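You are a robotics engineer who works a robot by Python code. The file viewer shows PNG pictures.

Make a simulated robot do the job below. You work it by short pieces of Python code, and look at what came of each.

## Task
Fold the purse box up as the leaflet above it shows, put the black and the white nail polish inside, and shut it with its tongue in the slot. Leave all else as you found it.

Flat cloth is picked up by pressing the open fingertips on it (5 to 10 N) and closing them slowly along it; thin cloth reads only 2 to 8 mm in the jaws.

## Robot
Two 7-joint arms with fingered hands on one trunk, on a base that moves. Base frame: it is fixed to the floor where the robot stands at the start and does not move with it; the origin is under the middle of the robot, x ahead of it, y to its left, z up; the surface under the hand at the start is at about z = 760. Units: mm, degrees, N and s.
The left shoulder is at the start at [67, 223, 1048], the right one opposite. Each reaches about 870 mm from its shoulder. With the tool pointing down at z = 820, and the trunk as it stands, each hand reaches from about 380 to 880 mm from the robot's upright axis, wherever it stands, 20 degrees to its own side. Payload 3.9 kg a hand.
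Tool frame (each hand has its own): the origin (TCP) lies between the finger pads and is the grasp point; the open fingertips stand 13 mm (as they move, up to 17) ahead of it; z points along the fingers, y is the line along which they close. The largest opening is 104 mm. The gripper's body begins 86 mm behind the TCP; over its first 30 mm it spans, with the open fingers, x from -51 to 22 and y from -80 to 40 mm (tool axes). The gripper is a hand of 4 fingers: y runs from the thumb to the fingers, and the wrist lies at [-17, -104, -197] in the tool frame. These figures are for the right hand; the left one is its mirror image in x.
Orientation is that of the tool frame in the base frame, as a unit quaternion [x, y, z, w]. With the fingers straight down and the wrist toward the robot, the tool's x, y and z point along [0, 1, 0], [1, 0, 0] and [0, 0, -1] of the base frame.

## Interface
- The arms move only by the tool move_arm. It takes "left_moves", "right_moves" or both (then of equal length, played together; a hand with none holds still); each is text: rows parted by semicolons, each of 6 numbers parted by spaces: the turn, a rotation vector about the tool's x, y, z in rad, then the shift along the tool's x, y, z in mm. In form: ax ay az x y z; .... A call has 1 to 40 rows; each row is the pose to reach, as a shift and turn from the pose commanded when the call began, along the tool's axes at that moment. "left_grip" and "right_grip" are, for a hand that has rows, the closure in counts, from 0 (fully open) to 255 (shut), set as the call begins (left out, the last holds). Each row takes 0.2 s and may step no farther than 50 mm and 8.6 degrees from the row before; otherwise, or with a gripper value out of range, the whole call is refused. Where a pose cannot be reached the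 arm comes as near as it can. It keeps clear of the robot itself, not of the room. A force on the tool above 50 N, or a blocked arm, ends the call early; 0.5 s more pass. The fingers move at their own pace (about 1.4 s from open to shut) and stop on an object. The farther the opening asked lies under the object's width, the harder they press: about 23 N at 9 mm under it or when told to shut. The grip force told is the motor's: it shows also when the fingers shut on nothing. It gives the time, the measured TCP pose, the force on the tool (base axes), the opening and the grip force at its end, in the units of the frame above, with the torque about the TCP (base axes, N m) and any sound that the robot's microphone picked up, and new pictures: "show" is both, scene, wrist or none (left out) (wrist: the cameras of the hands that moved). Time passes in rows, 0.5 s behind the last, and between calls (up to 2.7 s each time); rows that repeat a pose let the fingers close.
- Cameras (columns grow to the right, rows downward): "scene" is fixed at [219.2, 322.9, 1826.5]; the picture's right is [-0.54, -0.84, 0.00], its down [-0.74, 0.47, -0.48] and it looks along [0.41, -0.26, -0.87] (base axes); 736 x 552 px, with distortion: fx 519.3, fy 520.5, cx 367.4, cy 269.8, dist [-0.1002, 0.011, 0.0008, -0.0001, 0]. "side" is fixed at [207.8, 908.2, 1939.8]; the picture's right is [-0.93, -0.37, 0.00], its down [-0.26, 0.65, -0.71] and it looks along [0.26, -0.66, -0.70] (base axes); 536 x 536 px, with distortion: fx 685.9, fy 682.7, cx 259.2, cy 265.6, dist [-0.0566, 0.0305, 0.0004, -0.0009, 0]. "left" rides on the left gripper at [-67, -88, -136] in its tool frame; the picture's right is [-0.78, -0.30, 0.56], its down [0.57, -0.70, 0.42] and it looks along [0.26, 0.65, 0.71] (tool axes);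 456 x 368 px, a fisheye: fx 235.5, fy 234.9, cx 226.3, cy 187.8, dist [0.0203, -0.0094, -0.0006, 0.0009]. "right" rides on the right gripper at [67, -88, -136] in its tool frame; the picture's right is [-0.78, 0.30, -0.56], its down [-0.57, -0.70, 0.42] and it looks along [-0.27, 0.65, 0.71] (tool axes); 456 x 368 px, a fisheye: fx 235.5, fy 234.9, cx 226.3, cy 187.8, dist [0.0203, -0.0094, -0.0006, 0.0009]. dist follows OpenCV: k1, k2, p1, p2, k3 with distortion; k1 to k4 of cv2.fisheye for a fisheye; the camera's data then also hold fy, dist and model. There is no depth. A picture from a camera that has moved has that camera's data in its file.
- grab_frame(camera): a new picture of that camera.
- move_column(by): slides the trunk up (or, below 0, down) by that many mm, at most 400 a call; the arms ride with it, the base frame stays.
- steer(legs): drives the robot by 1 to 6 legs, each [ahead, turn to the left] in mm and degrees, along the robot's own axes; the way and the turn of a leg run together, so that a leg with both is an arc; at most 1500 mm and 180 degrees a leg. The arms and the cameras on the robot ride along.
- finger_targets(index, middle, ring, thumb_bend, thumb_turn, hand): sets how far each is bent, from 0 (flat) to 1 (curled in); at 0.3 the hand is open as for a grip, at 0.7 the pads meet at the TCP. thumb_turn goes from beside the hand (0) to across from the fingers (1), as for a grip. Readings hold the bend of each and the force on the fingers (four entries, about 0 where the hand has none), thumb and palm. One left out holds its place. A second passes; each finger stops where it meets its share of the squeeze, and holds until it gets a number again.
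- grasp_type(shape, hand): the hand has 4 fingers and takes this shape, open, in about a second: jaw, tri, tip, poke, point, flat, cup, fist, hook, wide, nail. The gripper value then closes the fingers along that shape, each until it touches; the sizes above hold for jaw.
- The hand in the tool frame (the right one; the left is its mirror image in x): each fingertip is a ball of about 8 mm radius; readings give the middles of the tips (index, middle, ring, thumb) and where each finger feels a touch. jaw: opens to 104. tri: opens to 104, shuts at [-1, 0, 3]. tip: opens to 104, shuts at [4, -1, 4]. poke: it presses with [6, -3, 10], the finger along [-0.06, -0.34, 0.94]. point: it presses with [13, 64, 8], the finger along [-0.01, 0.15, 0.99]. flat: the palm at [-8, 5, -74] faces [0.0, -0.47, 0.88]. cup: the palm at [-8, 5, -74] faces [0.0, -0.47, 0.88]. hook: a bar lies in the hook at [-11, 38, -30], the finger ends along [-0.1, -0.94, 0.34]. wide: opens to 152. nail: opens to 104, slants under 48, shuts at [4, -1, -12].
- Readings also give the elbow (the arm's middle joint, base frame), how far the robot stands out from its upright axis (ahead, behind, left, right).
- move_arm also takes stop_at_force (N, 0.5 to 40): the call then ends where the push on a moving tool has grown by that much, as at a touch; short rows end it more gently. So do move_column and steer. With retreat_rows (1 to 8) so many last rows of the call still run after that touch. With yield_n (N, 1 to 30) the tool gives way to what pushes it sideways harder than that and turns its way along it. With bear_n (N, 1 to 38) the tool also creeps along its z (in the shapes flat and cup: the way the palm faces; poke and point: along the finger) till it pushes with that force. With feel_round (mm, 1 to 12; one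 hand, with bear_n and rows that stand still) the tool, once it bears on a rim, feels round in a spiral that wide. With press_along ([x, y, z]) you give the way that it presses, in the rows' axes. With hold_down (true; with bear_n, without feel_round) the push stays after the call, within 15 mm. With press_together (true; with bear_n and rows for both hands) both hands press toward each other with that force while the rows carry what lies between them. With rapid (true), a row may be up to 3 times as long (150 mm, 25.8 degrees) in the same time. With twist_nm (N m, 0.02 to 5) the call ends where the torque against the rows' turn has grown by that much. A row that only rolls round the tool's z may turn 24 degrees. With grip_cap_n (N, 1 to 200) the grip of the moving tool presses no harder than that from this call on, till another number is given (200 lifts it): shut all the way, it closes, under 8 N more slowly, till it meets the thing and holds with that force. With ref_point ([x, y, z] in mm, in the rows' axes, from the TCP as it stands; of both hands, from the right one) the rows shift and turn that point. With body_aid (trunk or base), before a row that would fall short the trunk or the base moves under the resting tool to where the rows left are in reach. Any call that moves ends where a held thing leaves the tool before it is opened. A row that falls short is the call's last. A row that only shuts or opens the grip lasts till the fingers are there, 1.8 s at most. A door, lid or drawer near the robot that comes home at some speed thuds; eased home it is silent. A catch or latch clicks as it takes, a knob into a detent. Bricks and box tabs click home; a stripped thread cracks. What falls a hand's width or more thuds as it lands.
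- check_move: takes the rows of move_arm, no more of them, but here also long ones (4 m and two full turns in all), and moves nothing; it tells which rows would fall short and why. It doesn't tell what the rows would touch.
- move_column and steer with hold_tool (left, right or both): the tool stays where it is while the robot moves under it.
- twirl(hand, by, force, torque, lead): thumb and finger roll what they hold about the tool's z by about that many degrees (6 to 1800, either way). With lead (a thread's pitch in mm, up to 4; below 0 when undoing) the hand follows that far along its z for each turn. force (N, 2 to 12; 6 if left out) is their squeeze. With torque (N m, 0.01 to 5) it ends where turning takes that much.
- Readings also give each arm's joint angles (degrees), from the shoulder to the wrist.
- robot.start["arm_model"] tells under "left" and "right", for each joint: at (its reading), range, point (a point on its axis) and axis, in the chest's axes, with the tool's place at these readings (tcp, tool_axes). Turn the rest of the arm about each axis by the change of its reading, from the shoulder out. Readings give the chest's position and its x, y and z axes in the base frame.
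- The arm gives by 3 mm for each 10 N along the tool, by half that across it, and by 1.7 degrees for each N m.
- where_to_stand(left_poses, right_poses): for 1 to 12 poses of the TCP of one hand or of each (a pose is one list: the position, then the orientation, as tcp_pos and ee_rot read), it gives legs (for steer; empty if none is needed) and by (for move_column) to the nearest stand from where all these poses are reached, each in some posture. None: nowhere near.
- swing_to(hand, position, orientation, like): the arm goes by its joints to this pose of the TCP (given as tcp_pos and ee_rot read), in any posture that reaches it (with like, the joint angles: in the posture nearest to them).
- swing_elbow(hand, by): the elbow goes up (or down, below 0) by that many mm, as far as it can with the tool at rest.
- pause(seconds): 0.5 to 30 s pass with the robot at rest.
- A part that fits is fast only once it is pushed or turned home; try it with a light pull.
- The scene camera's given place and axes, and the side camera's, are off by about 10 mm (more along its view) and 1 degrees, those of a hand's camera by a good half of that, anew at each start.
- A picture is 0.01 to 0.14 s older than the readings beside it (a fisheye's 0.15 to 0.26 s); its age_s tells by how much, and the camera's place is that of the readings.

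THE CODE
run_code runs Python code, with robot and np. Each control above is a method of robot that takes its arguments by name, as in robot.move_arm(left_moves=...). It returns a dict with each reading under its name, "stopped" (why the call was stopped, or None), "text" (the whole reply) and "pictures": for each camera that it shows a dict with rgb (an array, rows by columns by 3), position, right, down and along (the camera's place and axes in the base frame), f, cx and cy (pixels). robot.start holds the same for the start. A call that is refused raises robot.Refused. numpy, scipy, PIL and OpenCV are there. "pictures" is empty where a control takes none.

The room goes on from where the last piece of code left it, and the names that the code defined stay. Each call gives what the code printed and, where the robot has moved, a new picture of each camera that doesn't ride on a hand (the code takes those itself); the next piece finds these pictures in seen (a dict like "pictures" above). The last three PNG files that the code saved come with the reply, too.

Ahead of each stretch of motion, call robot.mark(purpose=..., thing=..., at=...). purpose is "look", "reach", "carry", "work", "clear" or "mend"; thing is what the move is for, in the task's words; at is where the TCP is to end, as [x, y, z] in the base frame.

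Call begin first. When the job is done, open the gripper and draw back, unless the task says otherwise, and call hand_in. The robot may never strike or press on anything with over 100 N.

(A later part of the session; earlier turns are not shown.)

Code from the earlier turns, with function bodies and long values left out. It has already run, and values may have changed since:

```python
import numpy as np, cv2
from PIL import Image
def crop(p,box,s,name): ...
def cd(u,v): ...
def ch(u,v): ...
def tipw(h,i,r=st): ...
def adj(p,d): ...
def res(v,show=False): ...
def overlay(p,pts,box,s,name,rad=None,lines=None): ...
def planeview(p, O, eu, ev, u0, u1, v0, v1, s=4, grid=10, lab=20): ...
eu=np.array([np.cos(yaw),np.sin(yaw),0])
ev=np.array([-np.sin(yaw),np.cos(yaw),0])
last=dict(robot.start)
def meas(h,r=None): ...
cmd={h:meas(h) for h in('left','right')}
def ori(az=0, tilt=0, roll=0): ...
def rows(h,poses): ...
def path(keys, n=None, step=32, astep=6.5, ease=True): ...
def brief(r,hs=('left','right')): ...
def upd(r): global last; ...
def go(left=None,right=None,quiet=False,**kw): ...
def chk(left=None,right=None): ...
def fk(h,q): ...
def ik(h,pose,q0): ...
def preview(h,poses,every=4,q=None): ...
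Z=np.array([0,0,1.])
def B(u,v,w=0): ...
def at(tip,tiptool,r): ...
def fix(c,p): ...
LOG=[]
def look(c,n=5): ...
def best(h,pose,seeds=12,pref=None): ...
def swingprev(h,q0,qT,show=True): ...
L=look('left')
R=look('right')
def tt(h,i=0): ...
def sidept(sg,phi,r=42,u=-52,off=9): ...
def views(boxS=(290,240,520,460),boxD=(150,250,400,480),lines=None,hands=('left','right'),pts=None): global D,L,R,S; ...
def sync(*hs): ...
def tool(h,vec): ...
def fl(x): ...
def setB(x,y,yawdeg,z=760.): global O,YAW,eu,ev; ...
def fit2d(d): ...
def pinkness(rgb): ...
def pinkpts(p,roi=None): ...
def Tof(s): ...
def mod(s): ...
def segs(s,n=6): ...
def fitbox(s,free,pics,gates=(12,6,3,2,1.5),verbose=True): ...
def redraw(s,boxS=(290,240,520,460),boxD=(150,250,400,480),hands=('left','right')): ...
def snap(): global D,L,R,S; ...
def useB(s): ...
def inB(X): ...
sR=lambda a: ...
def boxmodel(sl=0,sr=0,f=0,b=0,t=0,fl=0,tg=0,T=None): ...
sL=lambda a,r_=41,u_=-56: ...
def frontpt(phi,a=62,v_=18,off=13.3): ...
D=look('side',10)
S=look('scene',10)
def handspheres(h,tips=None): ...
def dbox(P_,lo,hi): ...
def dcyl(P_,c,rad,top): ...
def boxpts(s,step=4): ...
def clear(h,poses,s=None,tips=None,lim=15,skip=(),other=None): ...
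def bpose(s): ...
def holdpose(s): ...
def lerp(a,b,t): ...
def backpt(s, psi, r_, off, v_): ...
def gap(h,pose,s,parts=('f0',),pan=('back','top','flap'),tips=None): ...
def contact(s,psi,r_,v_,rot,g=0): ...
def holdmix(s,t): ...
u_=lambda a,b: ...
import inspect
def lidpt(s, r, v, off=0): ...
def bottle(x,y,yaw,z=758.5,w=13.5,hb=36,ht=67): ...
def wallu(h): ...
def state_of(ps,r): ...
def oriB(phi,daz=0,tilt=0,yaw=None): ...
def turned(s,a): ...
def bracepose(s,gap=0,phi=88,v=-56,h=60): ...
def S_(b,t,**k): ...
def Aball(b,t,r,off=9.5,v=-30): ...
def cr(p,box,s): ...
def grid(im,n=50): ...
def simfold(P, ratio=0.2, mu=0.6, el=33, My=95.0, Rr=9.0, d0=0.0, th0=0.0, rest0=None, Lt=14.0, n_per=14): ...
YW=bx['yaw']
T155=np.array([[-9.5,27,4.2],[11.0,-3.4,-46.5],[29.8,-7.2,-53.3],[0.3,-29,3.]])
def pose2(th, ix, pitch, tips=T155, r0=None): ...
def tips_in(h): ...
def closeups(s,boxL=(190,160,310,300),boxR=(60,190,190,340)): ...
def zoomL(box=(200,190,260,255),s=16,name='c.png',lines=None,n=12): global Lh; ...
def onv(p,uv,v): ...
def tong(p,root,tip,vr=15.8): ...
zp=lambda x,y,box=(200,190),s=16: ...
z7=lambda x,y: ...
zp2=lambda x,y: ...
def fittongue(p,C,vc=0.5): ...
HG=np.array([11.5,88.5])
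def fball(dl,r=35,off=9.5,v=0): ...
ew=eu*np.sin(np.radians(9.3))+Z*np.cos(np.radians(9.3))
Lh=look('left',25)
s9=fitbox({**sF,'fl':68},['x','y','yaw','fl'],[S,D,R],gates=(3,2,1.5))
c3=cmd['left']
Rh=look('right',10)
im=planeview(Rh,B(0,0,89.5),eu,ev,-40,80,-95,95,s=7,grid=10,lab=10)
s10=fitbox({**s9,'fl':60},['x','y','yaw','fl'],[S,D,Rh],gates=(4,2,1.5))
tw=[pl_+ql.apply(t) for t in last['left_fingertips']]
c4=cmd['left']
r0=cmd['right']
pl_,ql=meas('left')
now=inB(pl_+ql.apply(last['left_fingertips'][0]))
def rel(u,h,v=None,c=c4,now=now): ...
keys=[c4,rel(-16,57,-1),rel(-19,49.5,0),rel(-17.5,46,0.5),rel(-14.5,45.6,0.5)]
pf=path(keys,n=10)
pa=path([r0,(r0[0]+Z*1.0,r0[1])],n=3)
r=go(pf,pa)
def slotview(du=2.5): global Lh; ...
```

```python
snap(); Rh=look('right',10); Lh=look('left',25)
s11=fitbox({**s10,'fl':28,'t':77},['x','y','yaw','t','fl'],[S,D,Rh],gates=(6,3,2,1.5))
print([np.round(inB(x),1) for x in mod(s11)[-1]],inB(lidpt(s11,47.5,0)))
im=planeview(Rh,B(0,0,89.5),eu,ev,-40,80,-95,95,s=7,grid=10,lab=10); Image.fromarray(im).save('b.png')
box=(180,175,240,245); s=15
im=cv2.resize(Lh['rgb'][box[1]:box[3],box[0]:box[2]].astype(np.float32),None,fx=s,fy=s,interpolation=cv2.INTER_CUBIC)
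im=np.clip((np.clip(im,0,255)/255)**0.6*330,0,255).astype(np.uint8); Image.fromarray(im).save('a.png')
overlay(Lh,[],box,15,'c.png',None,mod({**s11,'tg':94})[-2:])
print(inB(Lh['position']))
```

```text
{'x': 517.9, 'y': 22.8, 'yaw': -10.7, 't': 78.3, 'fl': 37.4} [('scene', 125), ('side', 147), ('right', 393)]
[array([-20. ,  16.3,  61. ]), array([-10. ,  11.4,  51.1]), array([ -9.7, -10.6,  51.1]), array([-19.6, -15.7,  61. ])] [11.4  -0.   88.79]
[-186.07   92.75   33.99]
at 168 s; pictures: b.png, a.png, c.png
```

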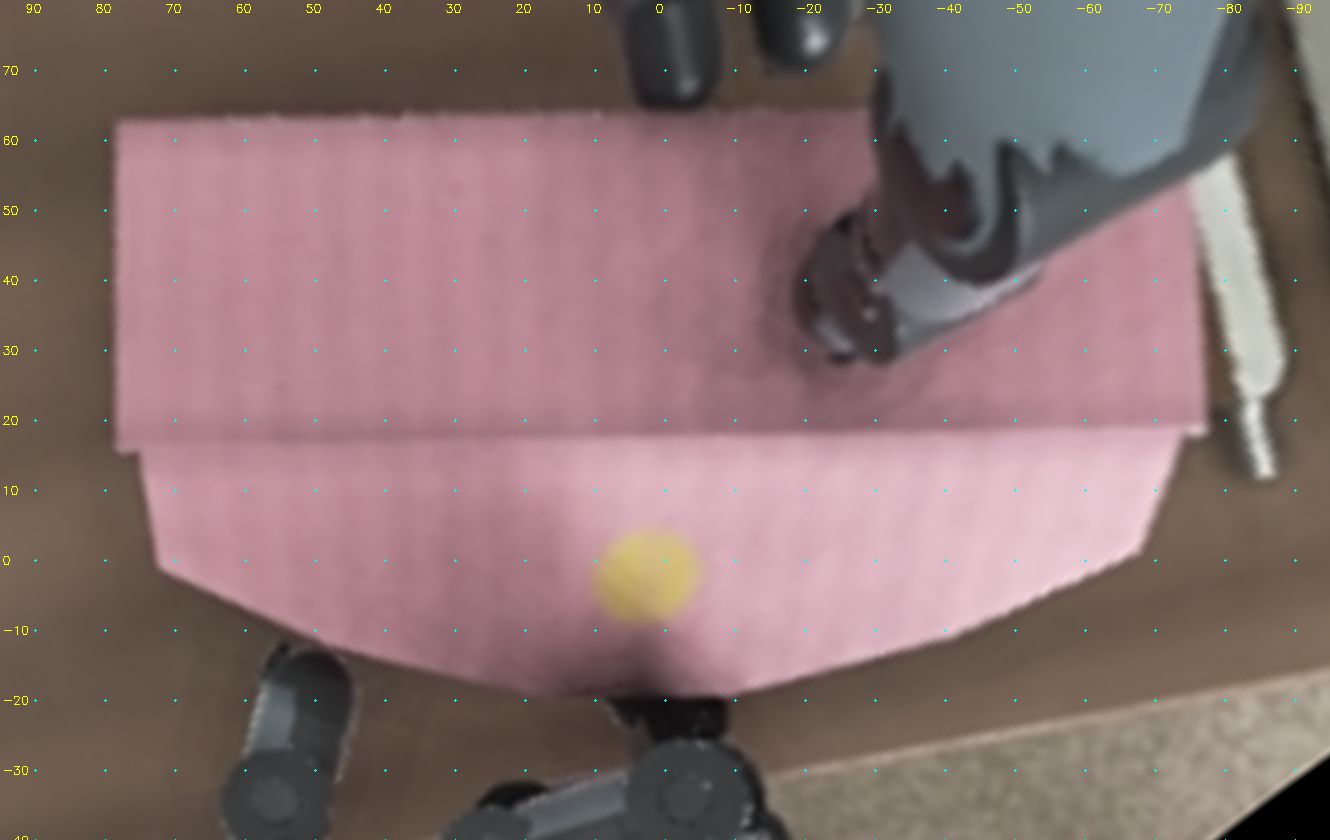

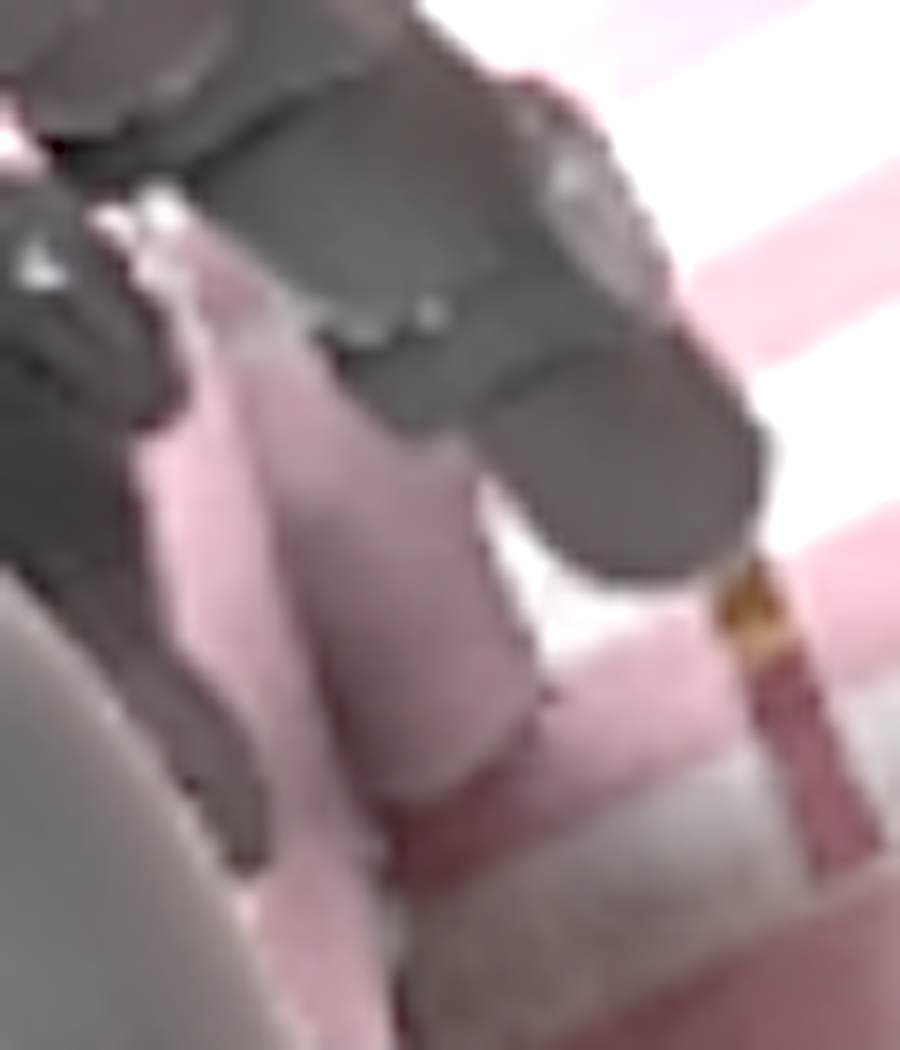

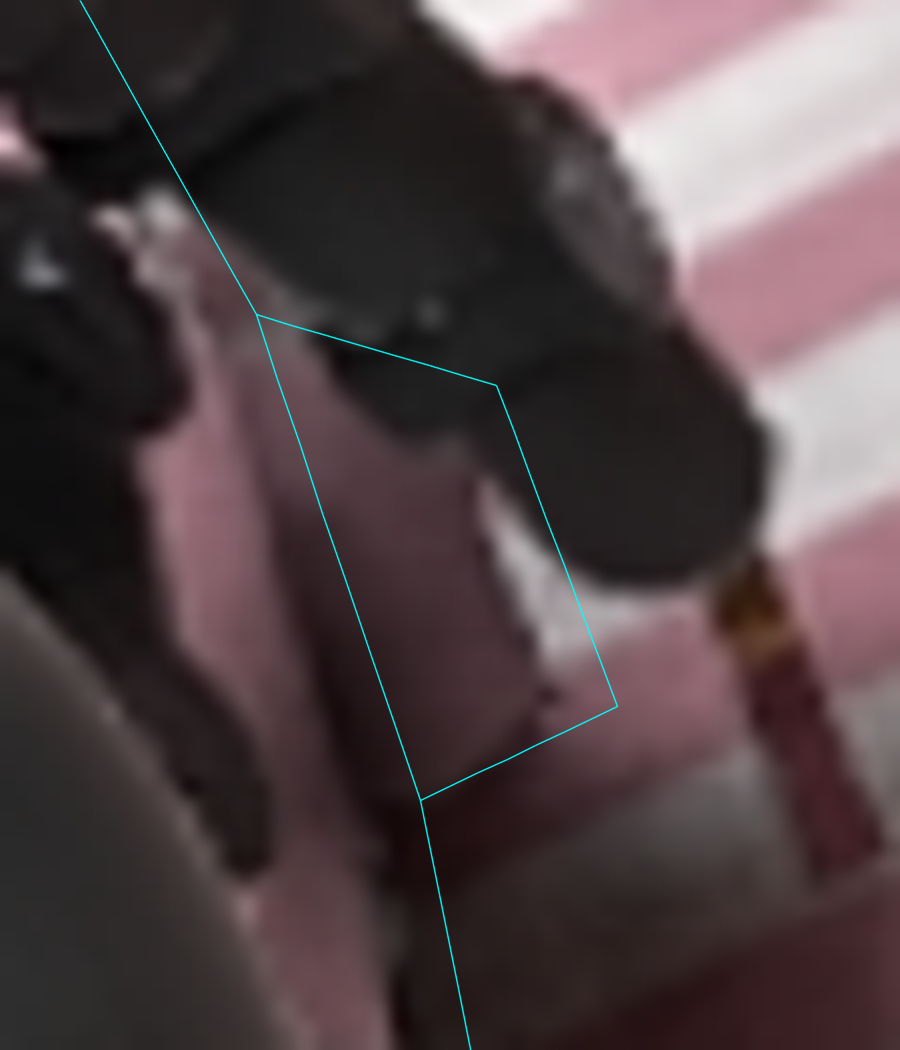

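```python
import inspect
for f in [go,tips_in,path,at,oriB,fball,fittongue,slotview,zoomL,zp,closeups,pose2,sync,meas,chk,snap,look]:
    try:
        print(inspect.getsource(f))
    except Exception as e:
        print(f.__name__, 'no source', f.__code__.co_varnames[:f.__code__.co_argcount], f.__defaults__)
print(HG, T155)
print(cmd)
```

```text
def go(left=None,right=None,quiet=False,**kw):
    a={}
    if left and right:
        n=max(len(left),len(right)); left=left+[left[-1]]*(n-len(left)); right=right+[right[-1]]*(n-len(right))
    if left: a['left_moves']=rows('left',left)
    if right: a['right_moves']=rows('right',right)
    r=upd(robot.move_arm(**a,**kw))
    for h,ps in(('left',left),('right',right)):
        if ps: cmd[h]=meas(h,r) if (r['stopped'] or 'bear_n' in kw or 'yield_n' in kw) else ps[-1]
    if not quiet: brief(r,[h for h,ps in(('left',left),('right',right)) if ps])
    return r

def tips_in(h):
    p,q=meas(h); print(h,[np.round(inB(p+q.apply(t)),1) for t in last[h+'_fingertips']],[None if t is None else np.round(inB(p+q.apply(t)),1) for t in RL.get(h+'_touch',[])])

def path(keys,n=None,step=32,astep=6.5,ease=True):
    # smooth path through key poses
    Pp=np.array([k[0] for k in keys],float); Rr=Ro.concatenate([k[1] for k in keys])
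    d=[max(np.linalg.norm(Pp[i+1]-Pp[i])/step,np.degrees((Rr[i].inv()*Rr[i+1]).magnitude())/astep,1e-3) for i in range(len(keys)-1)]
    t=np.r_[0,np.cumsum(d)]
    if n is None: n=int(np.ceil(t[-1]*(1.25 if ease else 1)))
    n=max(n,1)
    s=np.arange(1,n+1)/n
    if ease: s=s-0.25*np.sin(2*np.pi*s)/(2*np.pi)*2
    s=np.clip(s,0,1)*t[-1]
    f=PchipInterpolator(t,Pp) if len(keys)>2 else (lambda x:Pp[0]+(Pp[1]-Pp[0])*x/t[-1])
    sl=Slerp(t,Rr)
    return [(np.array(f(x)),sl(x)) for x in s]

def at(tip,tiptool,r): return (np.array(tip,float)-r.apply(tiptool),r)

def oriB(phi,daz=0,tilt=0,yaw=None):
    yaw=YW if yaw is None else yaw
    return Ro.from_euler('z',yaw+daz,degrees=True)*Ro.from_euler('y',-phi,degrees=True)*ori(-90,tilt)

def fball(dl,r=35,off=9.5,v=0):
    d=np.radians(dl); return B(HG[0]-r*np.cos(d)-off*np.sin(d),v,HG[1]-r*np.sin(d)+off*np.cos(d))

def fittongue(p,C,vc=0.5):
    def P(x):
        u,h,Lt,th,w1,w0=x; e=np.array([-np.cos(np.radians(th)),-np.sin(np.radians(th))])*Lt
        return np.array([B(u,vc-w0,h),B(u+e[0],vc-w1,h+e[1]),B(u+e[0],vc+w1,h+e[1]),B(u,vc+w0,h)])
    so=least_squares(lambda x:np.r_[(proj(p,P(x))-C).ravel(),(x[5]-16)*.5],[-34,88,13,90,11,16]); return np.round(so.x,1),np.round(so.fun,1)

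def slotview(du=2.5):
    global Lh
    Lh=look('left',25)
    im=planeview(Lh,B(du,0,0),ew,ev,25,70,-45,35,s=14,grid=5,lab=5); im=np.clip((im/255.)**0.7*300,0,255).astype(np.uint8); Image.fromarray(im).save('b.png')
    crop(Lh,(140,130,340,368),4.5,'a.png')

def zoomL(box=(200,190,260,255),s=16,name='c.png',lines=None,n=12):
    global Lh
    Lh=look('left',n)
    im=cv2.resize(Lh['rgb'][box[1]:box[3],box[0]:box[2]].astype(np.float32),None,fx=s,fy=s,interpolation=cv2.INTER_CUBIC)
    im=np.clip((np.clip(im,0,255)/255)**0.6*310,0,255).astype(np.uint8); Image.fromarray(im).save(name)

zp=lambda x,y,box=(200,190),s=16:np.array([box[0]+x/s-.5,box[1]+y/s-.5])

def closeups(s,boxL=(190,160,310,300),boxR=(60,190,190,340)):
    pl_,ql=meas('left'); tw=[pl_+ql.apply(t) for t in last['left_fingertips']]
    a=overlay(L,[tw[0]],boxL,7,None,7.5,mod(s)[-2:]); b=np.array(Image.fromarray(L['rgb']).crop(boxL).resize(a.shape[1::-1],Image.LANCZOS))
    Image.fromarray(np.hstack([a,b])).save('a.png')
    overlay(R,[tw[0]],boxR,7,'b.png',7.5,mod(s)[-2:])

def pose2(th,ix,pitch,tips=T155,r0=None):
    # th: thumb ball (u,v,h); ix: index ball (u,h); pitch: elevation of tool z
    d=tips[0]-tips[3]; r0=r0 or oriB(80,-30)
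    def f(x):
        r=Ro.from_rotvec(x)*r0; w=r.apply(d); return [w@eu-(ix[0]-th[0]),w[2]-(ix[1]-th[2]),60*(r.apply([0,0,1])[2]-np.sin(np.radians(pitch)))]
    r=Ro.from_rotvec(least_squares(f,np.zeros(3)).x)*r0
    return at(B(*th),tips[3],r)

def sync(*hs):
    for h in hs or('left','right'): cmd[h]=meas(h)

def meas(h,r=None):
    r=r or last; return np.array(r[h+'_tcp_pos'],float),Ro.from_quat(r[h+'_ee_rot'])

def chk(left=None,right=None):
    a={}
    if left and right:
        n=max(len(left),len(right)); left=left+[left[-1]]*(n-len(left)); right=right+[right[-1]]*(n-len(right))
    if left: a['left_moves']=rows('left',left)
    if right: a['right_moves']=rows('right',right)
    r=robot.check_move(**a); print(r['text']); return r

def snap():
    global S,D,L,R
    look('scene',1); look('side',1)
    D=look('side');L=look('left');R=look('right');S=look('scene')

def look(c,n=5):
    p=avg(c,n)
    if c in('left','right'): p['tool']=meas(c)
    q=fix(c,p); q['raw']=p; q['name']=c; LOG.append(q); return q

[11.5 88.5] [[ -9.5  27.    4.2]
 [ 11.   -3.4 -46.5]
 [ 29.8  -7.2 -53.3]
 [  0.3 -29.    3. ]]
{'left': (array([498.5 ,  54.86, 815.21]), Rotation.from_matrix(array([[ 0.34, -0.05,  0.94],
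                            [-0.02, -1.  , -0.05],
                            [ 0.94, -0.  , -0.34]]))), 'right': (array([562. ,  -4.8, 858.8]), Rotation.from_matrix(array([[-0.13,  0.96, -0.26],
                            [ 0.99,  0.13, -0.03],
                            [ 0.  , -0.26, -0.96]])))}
at 168 s; pictures: none, as the robot has not moved
```

```python
snap()
Image.fromarray(L['rgb']).resize((1368,1104),Image.LANCZOS).save('a.png')
Image.fromarray(R['rgb']).resize((1368,1104),Image.LANCZOS).save('b.png')
zoomL((170,150,290,300),8)
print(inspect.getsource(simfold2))
print(last['text'] if 'text' in last else last.keys())
```

```text
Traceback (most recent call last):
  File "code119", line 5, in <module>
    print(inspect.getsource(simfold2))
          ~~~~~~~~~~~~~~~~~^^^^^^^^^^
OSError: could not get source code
at 168 s; pictures: a.png, b.png, c.png
```

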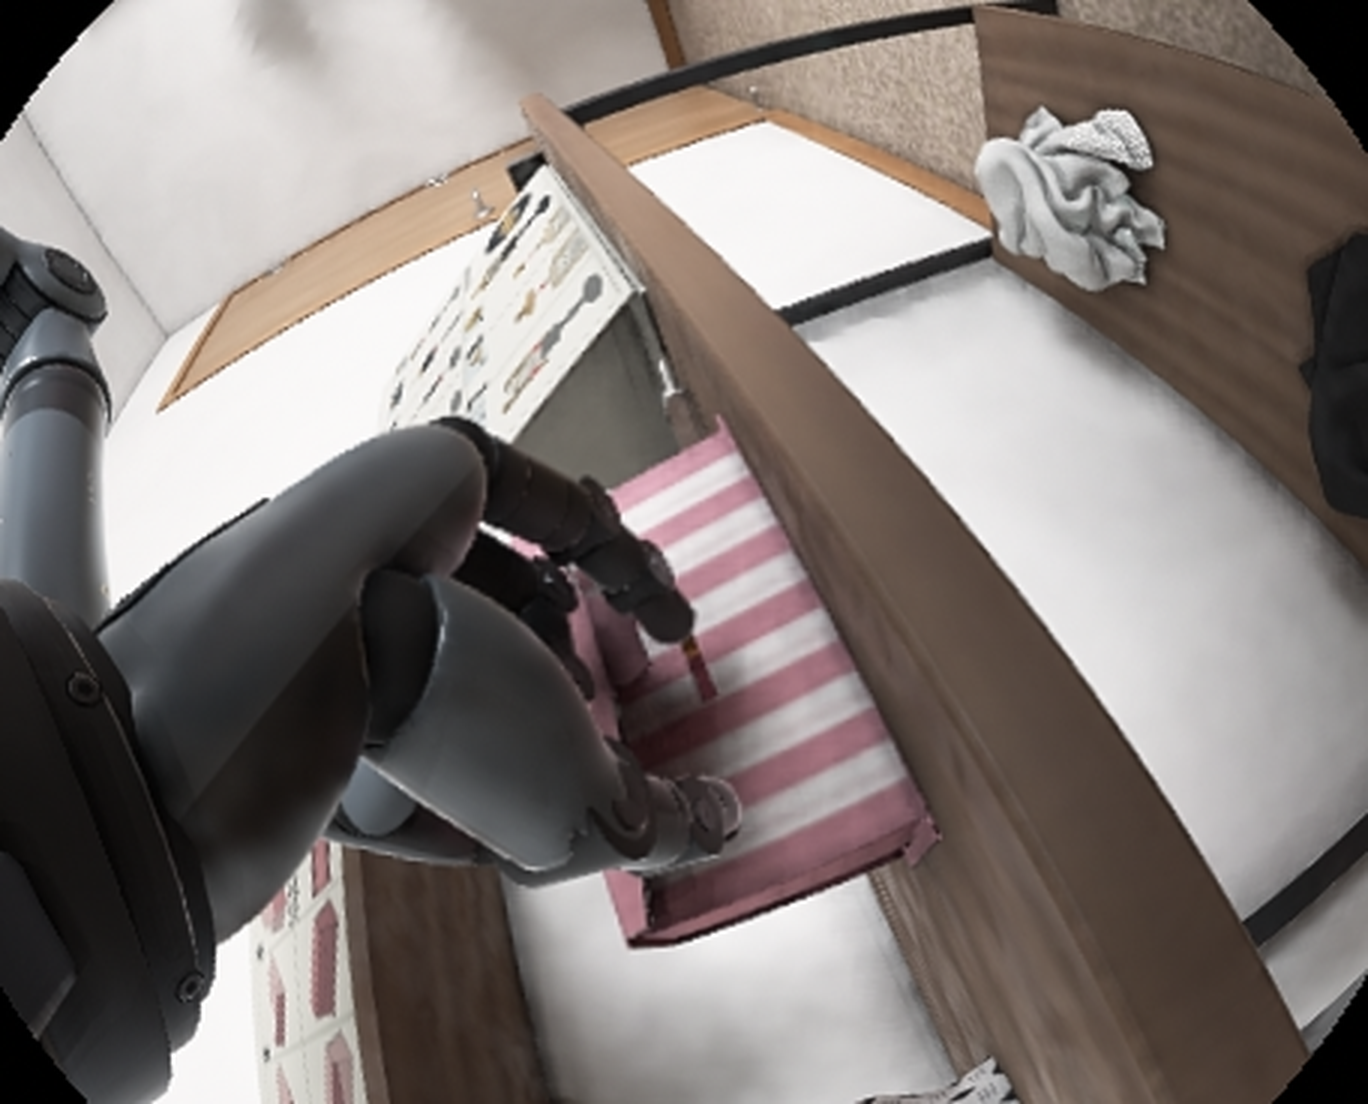

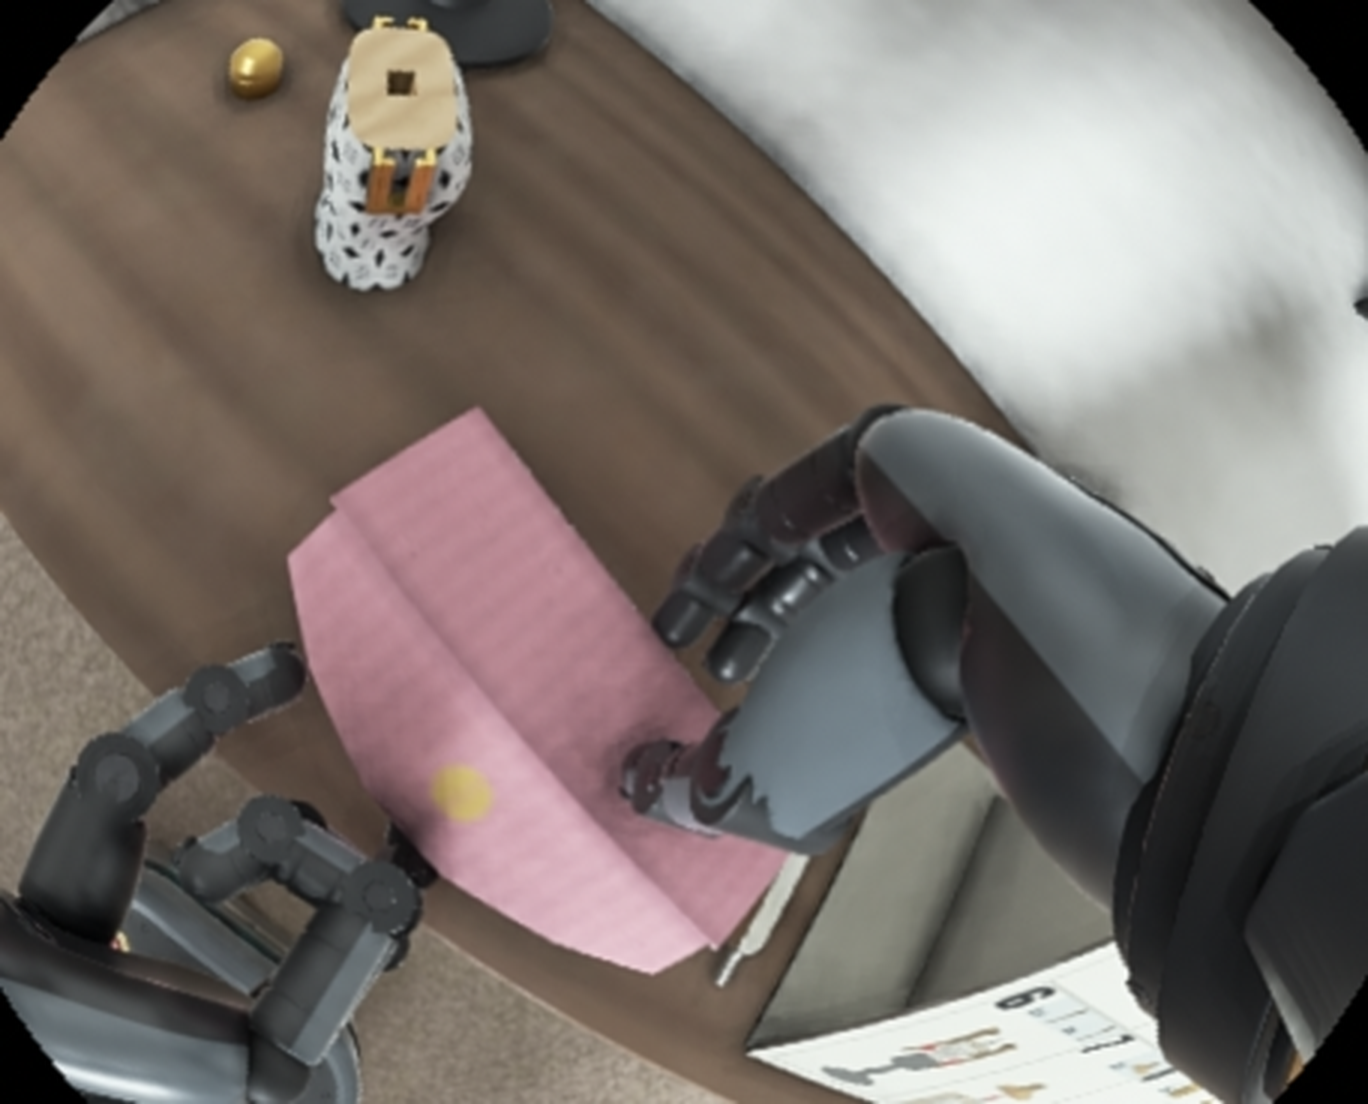

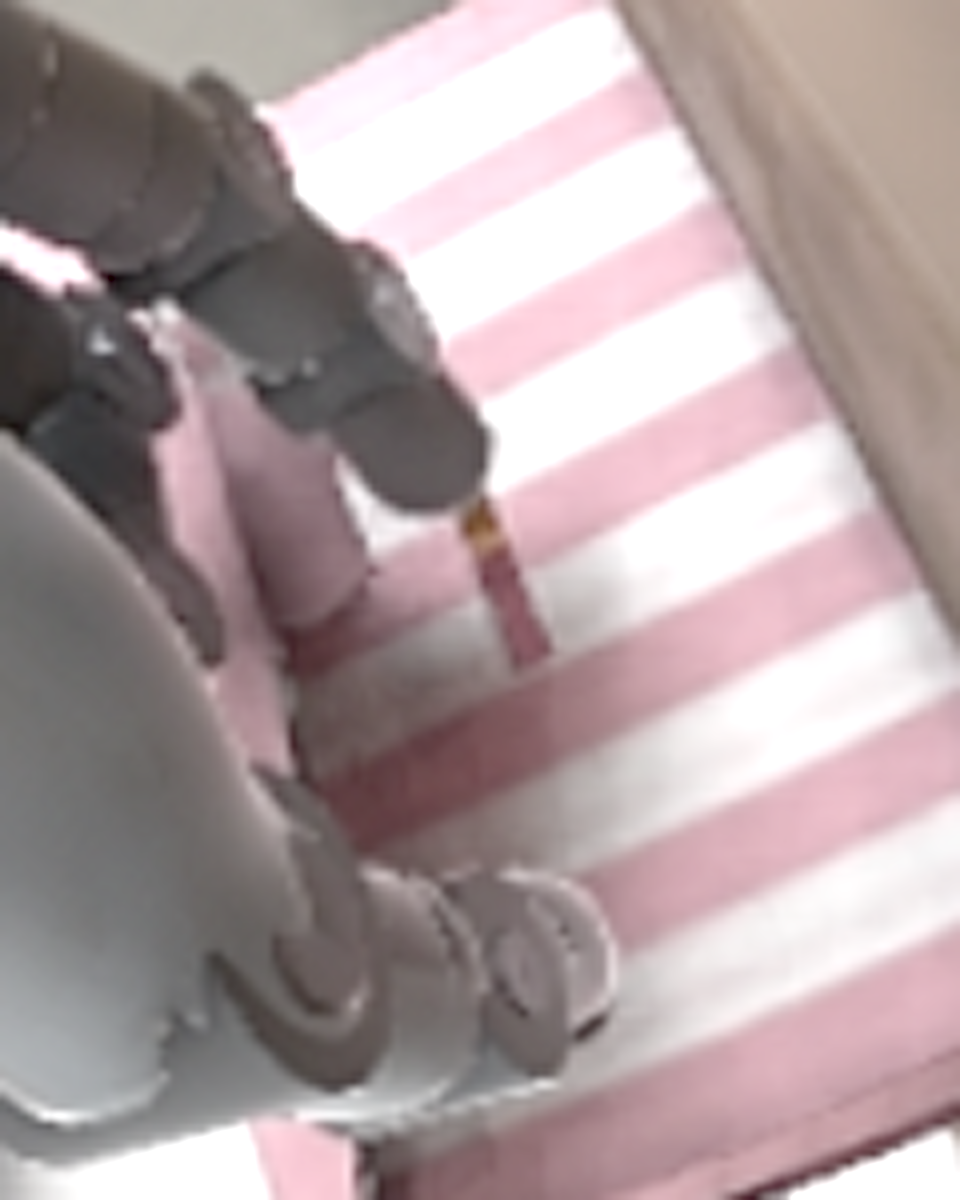

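```python
def e2(a): 
    a=np.radians(a); return np.stack([-np.cos(a),-np.sin(a)],-1)
def n2(a):
    a=np.radians(a); return np.stack([-np.sin(a),np.cos(a)],-1)   # outer normal
def crs(a,b): return a[...,0]*b[...,1]-a[...,1]*b[...,0]
def sdf_f(P,c,pitch,rb=7.3):
    # P (...,K,2); c (...,2); pitch elevation of the finger
    z=np.array([np.cos(np.radians(pitch)),np.sin(np.radians(pitch))]); x=np.array([-z[1],z[0]])
    zs=np.array([np.cos(np.radians(pitch+4)),np.sin(np.radians(pitch+4))])
    d=P-c[...,None,:]
    t=np.clip(d@zs,-25,0); w=d-t[...,None]*zs; l=np.linalg.norm(w,axis=-1); s1=l-rb; n1=w/l[...,None]
    a=d@z; b=d@x; qa=a-8.5; qb=np.abs(b)-4.0
    oa=np.maximum(qa,0); ob=np.maximum(qb,0); lo=np.hypot(oa,ob)+1e-9
    s2=np.where((qa>0)|(qb>0),lo,np.maximum(qa,qb))-0.5
    na=np.where((qa>0)|(qb>0),oa/lo,(qa>qb)*1.); nb=np.where((qa>0)|(qb>0),ob/lo,(qa<=qb)*1.)*np.sign(b)
    nn=na[...,None]*z+nb[...,None]*x; s2=np.where(a<0,50,s2)
    return s1,n1,s2,nn
def sim3(keys,H,d0,t0,kf,ff,kt,el,mu,mun,nsub=60,it=25,Lf=45,Lt=12.4):
    N=len(d0); dl=d0.copy(); th=t0.copy(); dref=d0.copy(); tref=t0.copy(); dfr=d0.copy()
    ss=np.linspace(0,Lt,50); ft=np.zeros((2,N)); kc=12.; out=[]
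    K=np.array(keys,float); T=np.linspace(0,len(K)-1,(len(K)-1)*nsub+1); C=np.stack([np.interp(T,np.arange(len(K)),K[:,i]) for i in range(3)],1)
    ar=np.arange(N)
    for j in range(1,len(C)):
        for k in range(it):
            f=(k+1)/it; cc=C[j-1]+(C[j]-C[j-1])*f; dc=(C[j]-C[j-1])/it
            c=np.tile(cc[:2],(N,1)); Q=H+Lf*e2(dl); P=Q[:,None]+ss[None,:,None]*e2(dl+th)[:,None]
            s1,n1,s2,nn=sdf_f(P,c,cc[2]); Md=np.zeros(N); Mt=np.zeros(N); info=[]
            for m,(s,n,mm) in enumerate(((s1,n1,mu),(s2,nn,mun))):
                w=np.maximum(-s,0); pen=w.max(1); w=w**2; ws=w.sum(1)+1e-12
                p=(w[...,None]*P).sum(1)/ws[:,None]; nv=(w[...,None]*n).sum(1)/ws[:,None]
                nv/=np.linalg.norm(nv,axis=1)[:,None]+1e-9; tv=np.stack([-nv[:,1],nv[:,0]],1)
                fn=kc*pen; ft[m]=np.clip(ft[m],-mm*fn,mm*fn); F=fn[:,None]*nv+ft[m][:,None]*tv
                Md+=crs(p-H,F); Mt+=crs(p-Q,F); info.append((p,tv,fn,(w*ss).sum(1)/ws,F))
            dfr=np.clip(dfr,dl-1,dl+1); tref=np.maximum(tref,th-el)
            Md+=-kf*(dl-dref)-ff*(dl-dfr); Mt+=-kt*(th-tref)
            dd=Md/900.; dt=Mt/90.
            for m,(p,tv,fn,_,_) in enumerate(info):
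                rot=lambda r:np.stack([-r[:,1],r[:,0]],1)
                vp=np.radians(dd)[:,None]*rot(p-H)+np.radians(dt)[:,None]*rot(p-Q); vf=dc[:2]+np.radians(dc[2])*rot(p-c)
                ft[m]+=kc*.5*((vf-vp)*tv).sum(1)*(fn>0)
            dl+=dd; th+=dt
        if j%(nsub//2)==0: out.append((cc.copy(),dl.copy(),th.copy(),tref.copy(),info[0][2].copy(),info[0][3].copy(),info[1][2].copy(),info[1][3].copy(),info[0][4]+info[1][4]))
    return out
def mc(N=24,seed=0,e=1.):
    g=np.random.default_rng(seed)
    return dict(H=np.array([16.5,88.5])+e*g.normal(0,.8,(N,2)),d0=37.5+e*g.normal(0,1.5,N),t0=94+0*g.normal(0,2,N),kf=g.uniform(2,3.6,N),ff=g.uniform(12,25,N),kt=g.uniform(.35,.55,N),el=42+0*g.normal(0,1,N),mu=g.uniform(.6,1.2,N),mun=g.uniform(.3,1.,N))
def rep(o):
    for c,dl,th,tr,f1,s1,f2,s2,F in o: print(np.round(c,1),'dl %.1f+-%.1f th %.1f+-%.1f rest %.1f+-%.1f | ball %.1fN s%.1f | nail %.1fN s%.1f'%(dl.mean(),dl.std(),th.mean(),th.std(),tr.mean(),tr.std(),f1.mean(),np.median(s1),f2.mean(),np.median(s2)),np.round(F.mean(0),1))
def ballfor(dl,th,s,r=7.3,H=np.array([16.5,88.5])): return H+45*e2(dl)+s*e2(dl+th)+r*n2(dl+th)
for a in [(37.5,94,9),(36,110,9),(32,125,9),(27,136,9),(22,146,9),(20,152,9)]: print(a,np.round(ballfor(*a),1))
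import time
for pit in(-20,-5,5):
    t=time.time()
    ks=[[*ballfor(37.5,88,6,10),pit],[*ballfor(36,110,7,8.5),pit],[*ballfor(32,125,8,7.8),pit],[*ballfor(27,136,8),pit],[*ballfor(22,146,8),pit],[*ballfor(19,154,8),pit]]
    print('pitch',pit); rep(sim3(ks,nsub=20,it=25,**mc())); print(time.time()-t)
```

```text
(37.5, 94, 9) [-18.7  49.5]
(36, 110, 9) [-16.5  51. ]
(32, 125, 9) [-16.2  54.4]
(27, 136, 9) [-17.1  58.5]
(22, 146, 9) [-17.9  62.6]
(20, 152, 9) [-17.9  64.6]
pitch -20
[-21.4  50.8 -20. ] dl 37.8+-1.5 th 94.5+-1.0 rest 94.0+-0.0 | ball 0.0N s0.0 | nail 0.1N s0.0 [0.1 0. ]
[-18.9  51.1 -20. ] dl 38.5+-1.7 th 101.4+-5.6 rest 94.0+-0.0 | ball 1.5N s5.0 | nail 0.1N s0.0 [1.4 0.8]
[-18.1  52.7 -20. ] dl 37.8+-1.6 th 116.0+-8.5 rest 94.0+-0.0 | ball 4.8N s4.1 | nail 0.0N s0.0 [3.9 3.6]
[-17.3  54.3 -20. ] dl 36.6+-1.4 th 131.1+-9.6 rest 95.9+-3.3 | ball 11.5N s2.1 | nail 0.0N s0.0 [10.1  9. ]
[-17.7  56.5 -20. ] dl 33.3+-1.5 th 139.8+-9.2 rest 100.5+-7.1 | ball 14.0N s1.8 | nail 0.0N s0.0 [13.5 10.7]
[-18.1  58.8 -20. ] dl 29.9+-1.6 th 145.3+-9.4 rest 104.7+-8.7 | ball 15.5N s1.9 | nail 0.0N s0.0 [16.2 11.5]
[-18.5  60.8 -20. ] dl 26.7+-1.7 th 149.2+-9.6 rest 108.1+-9.3 | ball 16.2N s2.0 | nail 0.0N s0.0 [18.3 11.6]
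[-18.9  62.8 -20. ] dl 23.1+-1.6 th 149.9+-7.5 rest 110.4+-8.6 | ball 12.5N s1.9 | nail 0.0N s0.0 [14.8  8.7]
[-19.   64.2 -20. ] dl 20.7+-1.5 th 150.4+-7.1 rest 111.6+-8.3 | ball 10.9N s2.1 | nail 0.0N s0.0 [13.4  7.5]
[-19.   65.6 -20. ] dl 18.3+-1.4 th 150.6+-5.4 rest 112.5+-7.8 | ball 8.8N s2.4 | nail 0.0N s0.0 [10.7  6. ]
3.594336748123169
pitch -5
[-21.4  50.8  -5. ] dl 38.2+-1.6 th 98.3+-3.7 rest 94.0+-0.0 | ball 0.0N s0.0 | nail 0.6N s8.9 [0.6 0.2]
[-18.9  51.1  -5. ] dl 39.2+-1.8 th 108.1+-4.7 rest 94.0+-0.0 | ball 0.4N s0.0 | nail 0.9N s10.3 [1.3 0.7]
[-18.1  52.7  -5. ] dl 38.5+-1.6 th 119.4+-6.8 rest 94.0+-0.0 | ball 4.4N s2.7 | nail 0.4N s8.9 [4.  3.7]
[-17.3  54.3  -5. ] dl 37.1+-1.3 th 132.6+-8.0 rest 95.6+-3.0 | ball 7.7N s3.3 | nail 0.1N s0.0 [7.1 6.7]
[-17.7  56.5  -5. ] dl 33.8+-1.1 th 140.7+-6.9 rest 100.1+-5.5 | ball 7.1N s3.2 | nail 0.0N s0.0 [7.  6.5]
[-18.1  58.8  -5. ] dl 30.4+-1.0 th 145.5+-3.7 rest 103.9+-4.6 | ball 5.6N s3.9 | nail 0.0N s0.0 [5.7 5.2]
[-18.5  60.8  -5. ] dl 27.4+-0.9 th 148.9+-2.7 rest 107.2+-3.4 | ball 4.9N s4.2 | nail 0.0N s0.0 [4.9 4.5]
[-18.9  62.8  -5. ] dl 24.4+-0.9 th 152.2+-2.4 rest 110.3+-2.9 | ball 4.4N s4.7 | nail 0.0N s0.0 [4.3 4.1]
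[-19.   64.2  -5. ] dl 22.4+-0.8 th 154.4+-2.3 rest 112.5+-2.5 | ball 4.0N s5.1 | nail 0.0N s0.0 [3.9 3.8]
[-19.   65.6  -5. ] dl 20.5+-0.8 th 156.7+-2.1 rest 114.7+-2.1 | ball 3.8N s5.3 | nail 0.0N s0.0 [3.7 3.6]
3.7220559120178223
pitch 5
[-21.4  50.8   5. ] dl 38.6+-1.6 th 102.1+-5.2 rest 94.0+-0.0 | ball 0.0N s0.0 | nail 1.1N s7.6 [1.1 0.6]
[-18.9  51.1   5. ] dl 39.6+-1.9 th 114.2+-5.8 rest 94.0+-0.0 | ball 0.4N s0.0 | nail 1.5N s8.6 [1.8 1.3]
[-18.1  52.7   5. ] dl 38.9+-1.6 th 124.8+-5.9 rest 94.0+-0.0 | ball 4.0N s1.2 | nail 1.2N s9.1 [4.3 4.1]
[-17.3  54.3   5. ] dl 37.3+-1.3 th 134.9+-6.6 rest 96.3+-3.7 | ball 7.0N s2.8 | nail 0.3N s0.0 [6.8 6.5]
[-17.7  56.5   5. ] dl 33.9+-1.1 th 141.7+-5.0 rest 100.5+-5.0 | ball 6.0N s3.8 | nail 0.1N s0.0 [5.8 5.6]
[-18.1  58.8   5. ] dl 30.6+-1.0 th 146.9+-3.9 rest 105.0+-4.1 | ball 4.8N s4.5 | nail 0.0N s0.0 [4.6 4.6]
[-18.5  60.8   5. ] dl 27.6+-0.9 th 151.0+-3.6 rest 108.9+-3.6 | ball 4.1N s5.0 | nail 0.0N s0.0 [3.9 4. ]
[-18.9  62.8   5. ] dl 24.8+-0.8 th 154.7+-3.6 rest 112.7+-3.6 | ball 3.8N s5.4 | nail 0.0N s0.0 [3.5 3.7]
[-19.   64.2   5. ] dl 22.9+-0.8 th 157.4+-3.7 rest 115.4+-3.7 | ball 3.4N s5.9 | nail 0.0N s0.0 [3.1 3.4]
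[-19.   65.6   5. ] dl 21.2+-0.8 th 160.3+-3.6 rest 118.3+-3.6 | ball 3.3N s6.1 | nail 0.0N s0.0 [2.9 3.3]
3.424379348754883
at 168 s; pictures: none, as the robot has not moved
```

```python
print(len(LOG))
for i in range(len(LOG)-70,len(LOG)):
    q=LOG[i]
    if q['name']=='left':
        p,r=q['raw']['tool']; z=r.apply([0,0,1])
        print(i,'ball',np.round(inB(p+r.apply(T155[0])),1),'pitch %.1f'%np.degrees(np.arcsin(z[2])),'az %.1f'%(np.degrees(np.arctan2(z[1],z[0]))-YW))
    elif q['name']=='right':
        p,r=q['raw']['tool']; print('   ',i,'R',np.round(p,1))
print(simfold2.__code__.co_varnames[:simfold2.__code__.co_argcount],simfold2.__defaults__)
print(s11)
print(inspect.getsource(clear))
```

```text
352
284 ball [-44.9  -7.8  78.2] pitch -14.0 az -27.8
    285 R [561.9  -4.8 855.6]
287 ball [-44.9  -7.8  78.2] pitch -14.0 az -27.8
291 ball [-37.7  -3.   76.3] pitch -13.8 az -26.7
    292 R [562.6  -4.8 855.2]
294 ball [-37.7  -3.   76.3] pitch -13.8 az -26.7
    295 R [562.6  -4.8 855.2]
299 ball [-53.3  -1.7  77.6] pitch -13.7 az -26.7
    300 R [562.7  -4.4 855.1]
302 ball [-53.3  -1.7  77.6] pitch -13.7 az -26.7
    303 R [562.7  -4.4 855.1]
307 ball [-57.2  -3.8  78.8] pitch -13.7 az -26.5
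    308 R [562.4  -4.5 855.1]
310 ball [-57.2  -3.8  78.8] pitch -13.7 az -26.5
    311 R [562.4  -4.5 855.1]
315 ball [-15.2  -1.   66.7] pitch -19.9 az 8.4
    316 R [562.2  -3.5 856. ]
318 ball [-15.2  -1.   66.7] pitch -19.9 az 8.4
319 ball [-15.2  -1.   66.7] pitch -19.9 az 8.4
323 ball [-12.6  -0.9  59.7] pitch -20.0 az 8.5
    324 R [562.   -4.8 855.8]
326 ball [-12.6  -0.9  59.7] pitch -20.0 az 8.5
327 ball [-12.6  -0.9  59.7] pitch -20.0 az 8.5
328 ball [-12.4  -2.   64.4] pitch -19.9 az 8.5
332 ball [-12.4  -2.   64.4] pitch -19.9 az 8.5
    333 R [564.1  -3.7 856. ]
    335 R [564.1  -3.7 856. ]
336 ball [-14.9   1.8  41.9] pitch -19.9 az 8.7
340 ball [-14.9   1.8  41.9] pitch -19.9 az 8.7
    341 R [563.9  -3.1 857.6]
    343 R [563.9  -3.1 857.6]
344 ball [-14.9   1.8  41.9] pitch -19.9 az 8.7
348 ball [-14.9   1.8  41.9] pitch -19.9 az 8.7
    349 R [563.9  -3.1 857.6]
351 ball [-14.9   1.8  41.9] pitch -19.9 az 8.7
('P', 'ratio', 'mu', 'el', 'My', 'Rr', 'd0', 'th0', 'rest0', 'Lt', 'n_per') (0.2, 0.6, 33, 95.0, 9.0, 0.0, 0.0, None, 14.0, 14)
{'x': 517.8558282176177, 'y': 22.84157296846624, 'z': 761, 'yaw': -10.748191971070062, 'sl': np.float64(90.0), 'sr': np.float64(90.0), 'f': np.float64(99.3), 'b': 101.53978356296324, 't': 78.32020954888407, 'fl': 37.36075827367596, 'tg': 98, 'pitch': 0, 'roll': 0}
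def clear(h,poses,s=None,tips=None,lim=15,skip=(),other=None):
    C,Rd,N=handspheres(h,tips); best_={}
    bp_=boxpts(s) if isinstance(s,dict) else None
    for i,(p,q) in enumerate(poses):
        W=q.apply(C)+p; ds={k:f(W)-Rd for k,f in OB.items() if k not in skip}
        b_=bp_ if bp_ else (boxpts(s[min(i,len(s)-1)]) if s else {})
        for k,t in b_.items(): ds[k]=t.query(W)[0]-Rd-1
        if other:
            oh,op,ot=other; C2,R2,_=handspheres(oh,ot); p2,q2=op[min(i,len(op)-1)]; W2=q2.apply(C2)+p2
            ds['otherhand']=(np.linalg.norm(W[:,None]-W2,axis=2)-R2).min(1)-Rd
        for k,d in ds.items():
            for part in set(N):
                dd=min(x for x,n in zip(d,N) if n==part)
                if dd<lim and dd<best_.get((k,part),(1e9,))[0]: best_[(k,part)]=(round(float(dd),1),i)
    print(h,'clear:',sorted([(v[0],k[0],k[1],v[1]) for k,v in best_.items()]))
at 168 s; pictures: none, as the robot has not moved
```

```python
def zz(q,box,s=8):
    im=cv2.resize(q['rgb'][box[1]:box[3],box[0]:box[2]].astype(np.float32),None,fx=s,fy=s,interpolation=cv2.INTER_CUBIC)
    return np.clip((np.clip(im,0,255)/255)**0.6*310,0,255).astype(np.uint8)
bxx=(185,165,265,265)
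Image.fromarray(np.hstack([zz(LOG[i],bxx,6) for i in(287,294,302)])).save('a.png')
Image.fromarray(np.hstack([zz(LOG[i],bxx,6) for i in(310,319,327)])).save('b.png')
Image.fromarray(np.hstack([zz(LOG[i],(60,190,200,340),4) for i in(285,295,303)])).save('c.png')
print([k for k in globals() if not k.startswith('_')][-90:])
```

```text
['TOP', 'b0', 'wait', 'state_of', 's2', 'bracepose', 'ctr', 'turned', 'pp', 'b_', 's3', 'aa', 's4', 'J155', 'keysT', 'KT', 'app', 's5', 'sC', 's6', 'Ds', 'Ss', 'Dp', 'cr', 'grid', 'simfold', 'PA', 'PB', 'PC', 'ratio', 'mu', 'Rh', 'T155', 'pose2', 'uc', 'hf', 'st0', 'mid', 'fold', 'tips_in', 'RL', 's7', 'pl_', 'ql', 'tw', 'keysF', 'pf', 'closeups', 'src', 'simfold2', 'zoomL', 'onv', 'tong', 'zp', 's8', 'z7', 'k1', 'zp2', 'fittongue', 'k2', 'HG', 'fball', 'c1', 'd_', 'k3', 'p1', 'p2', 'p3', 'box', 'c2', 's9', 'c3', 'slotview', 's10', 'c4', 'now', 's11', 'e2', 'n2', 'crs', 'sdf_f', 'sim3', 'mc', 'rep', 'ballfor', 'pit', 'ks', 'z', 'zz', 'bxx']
at 168 s; pictures: a.png, b.png, c.png
```

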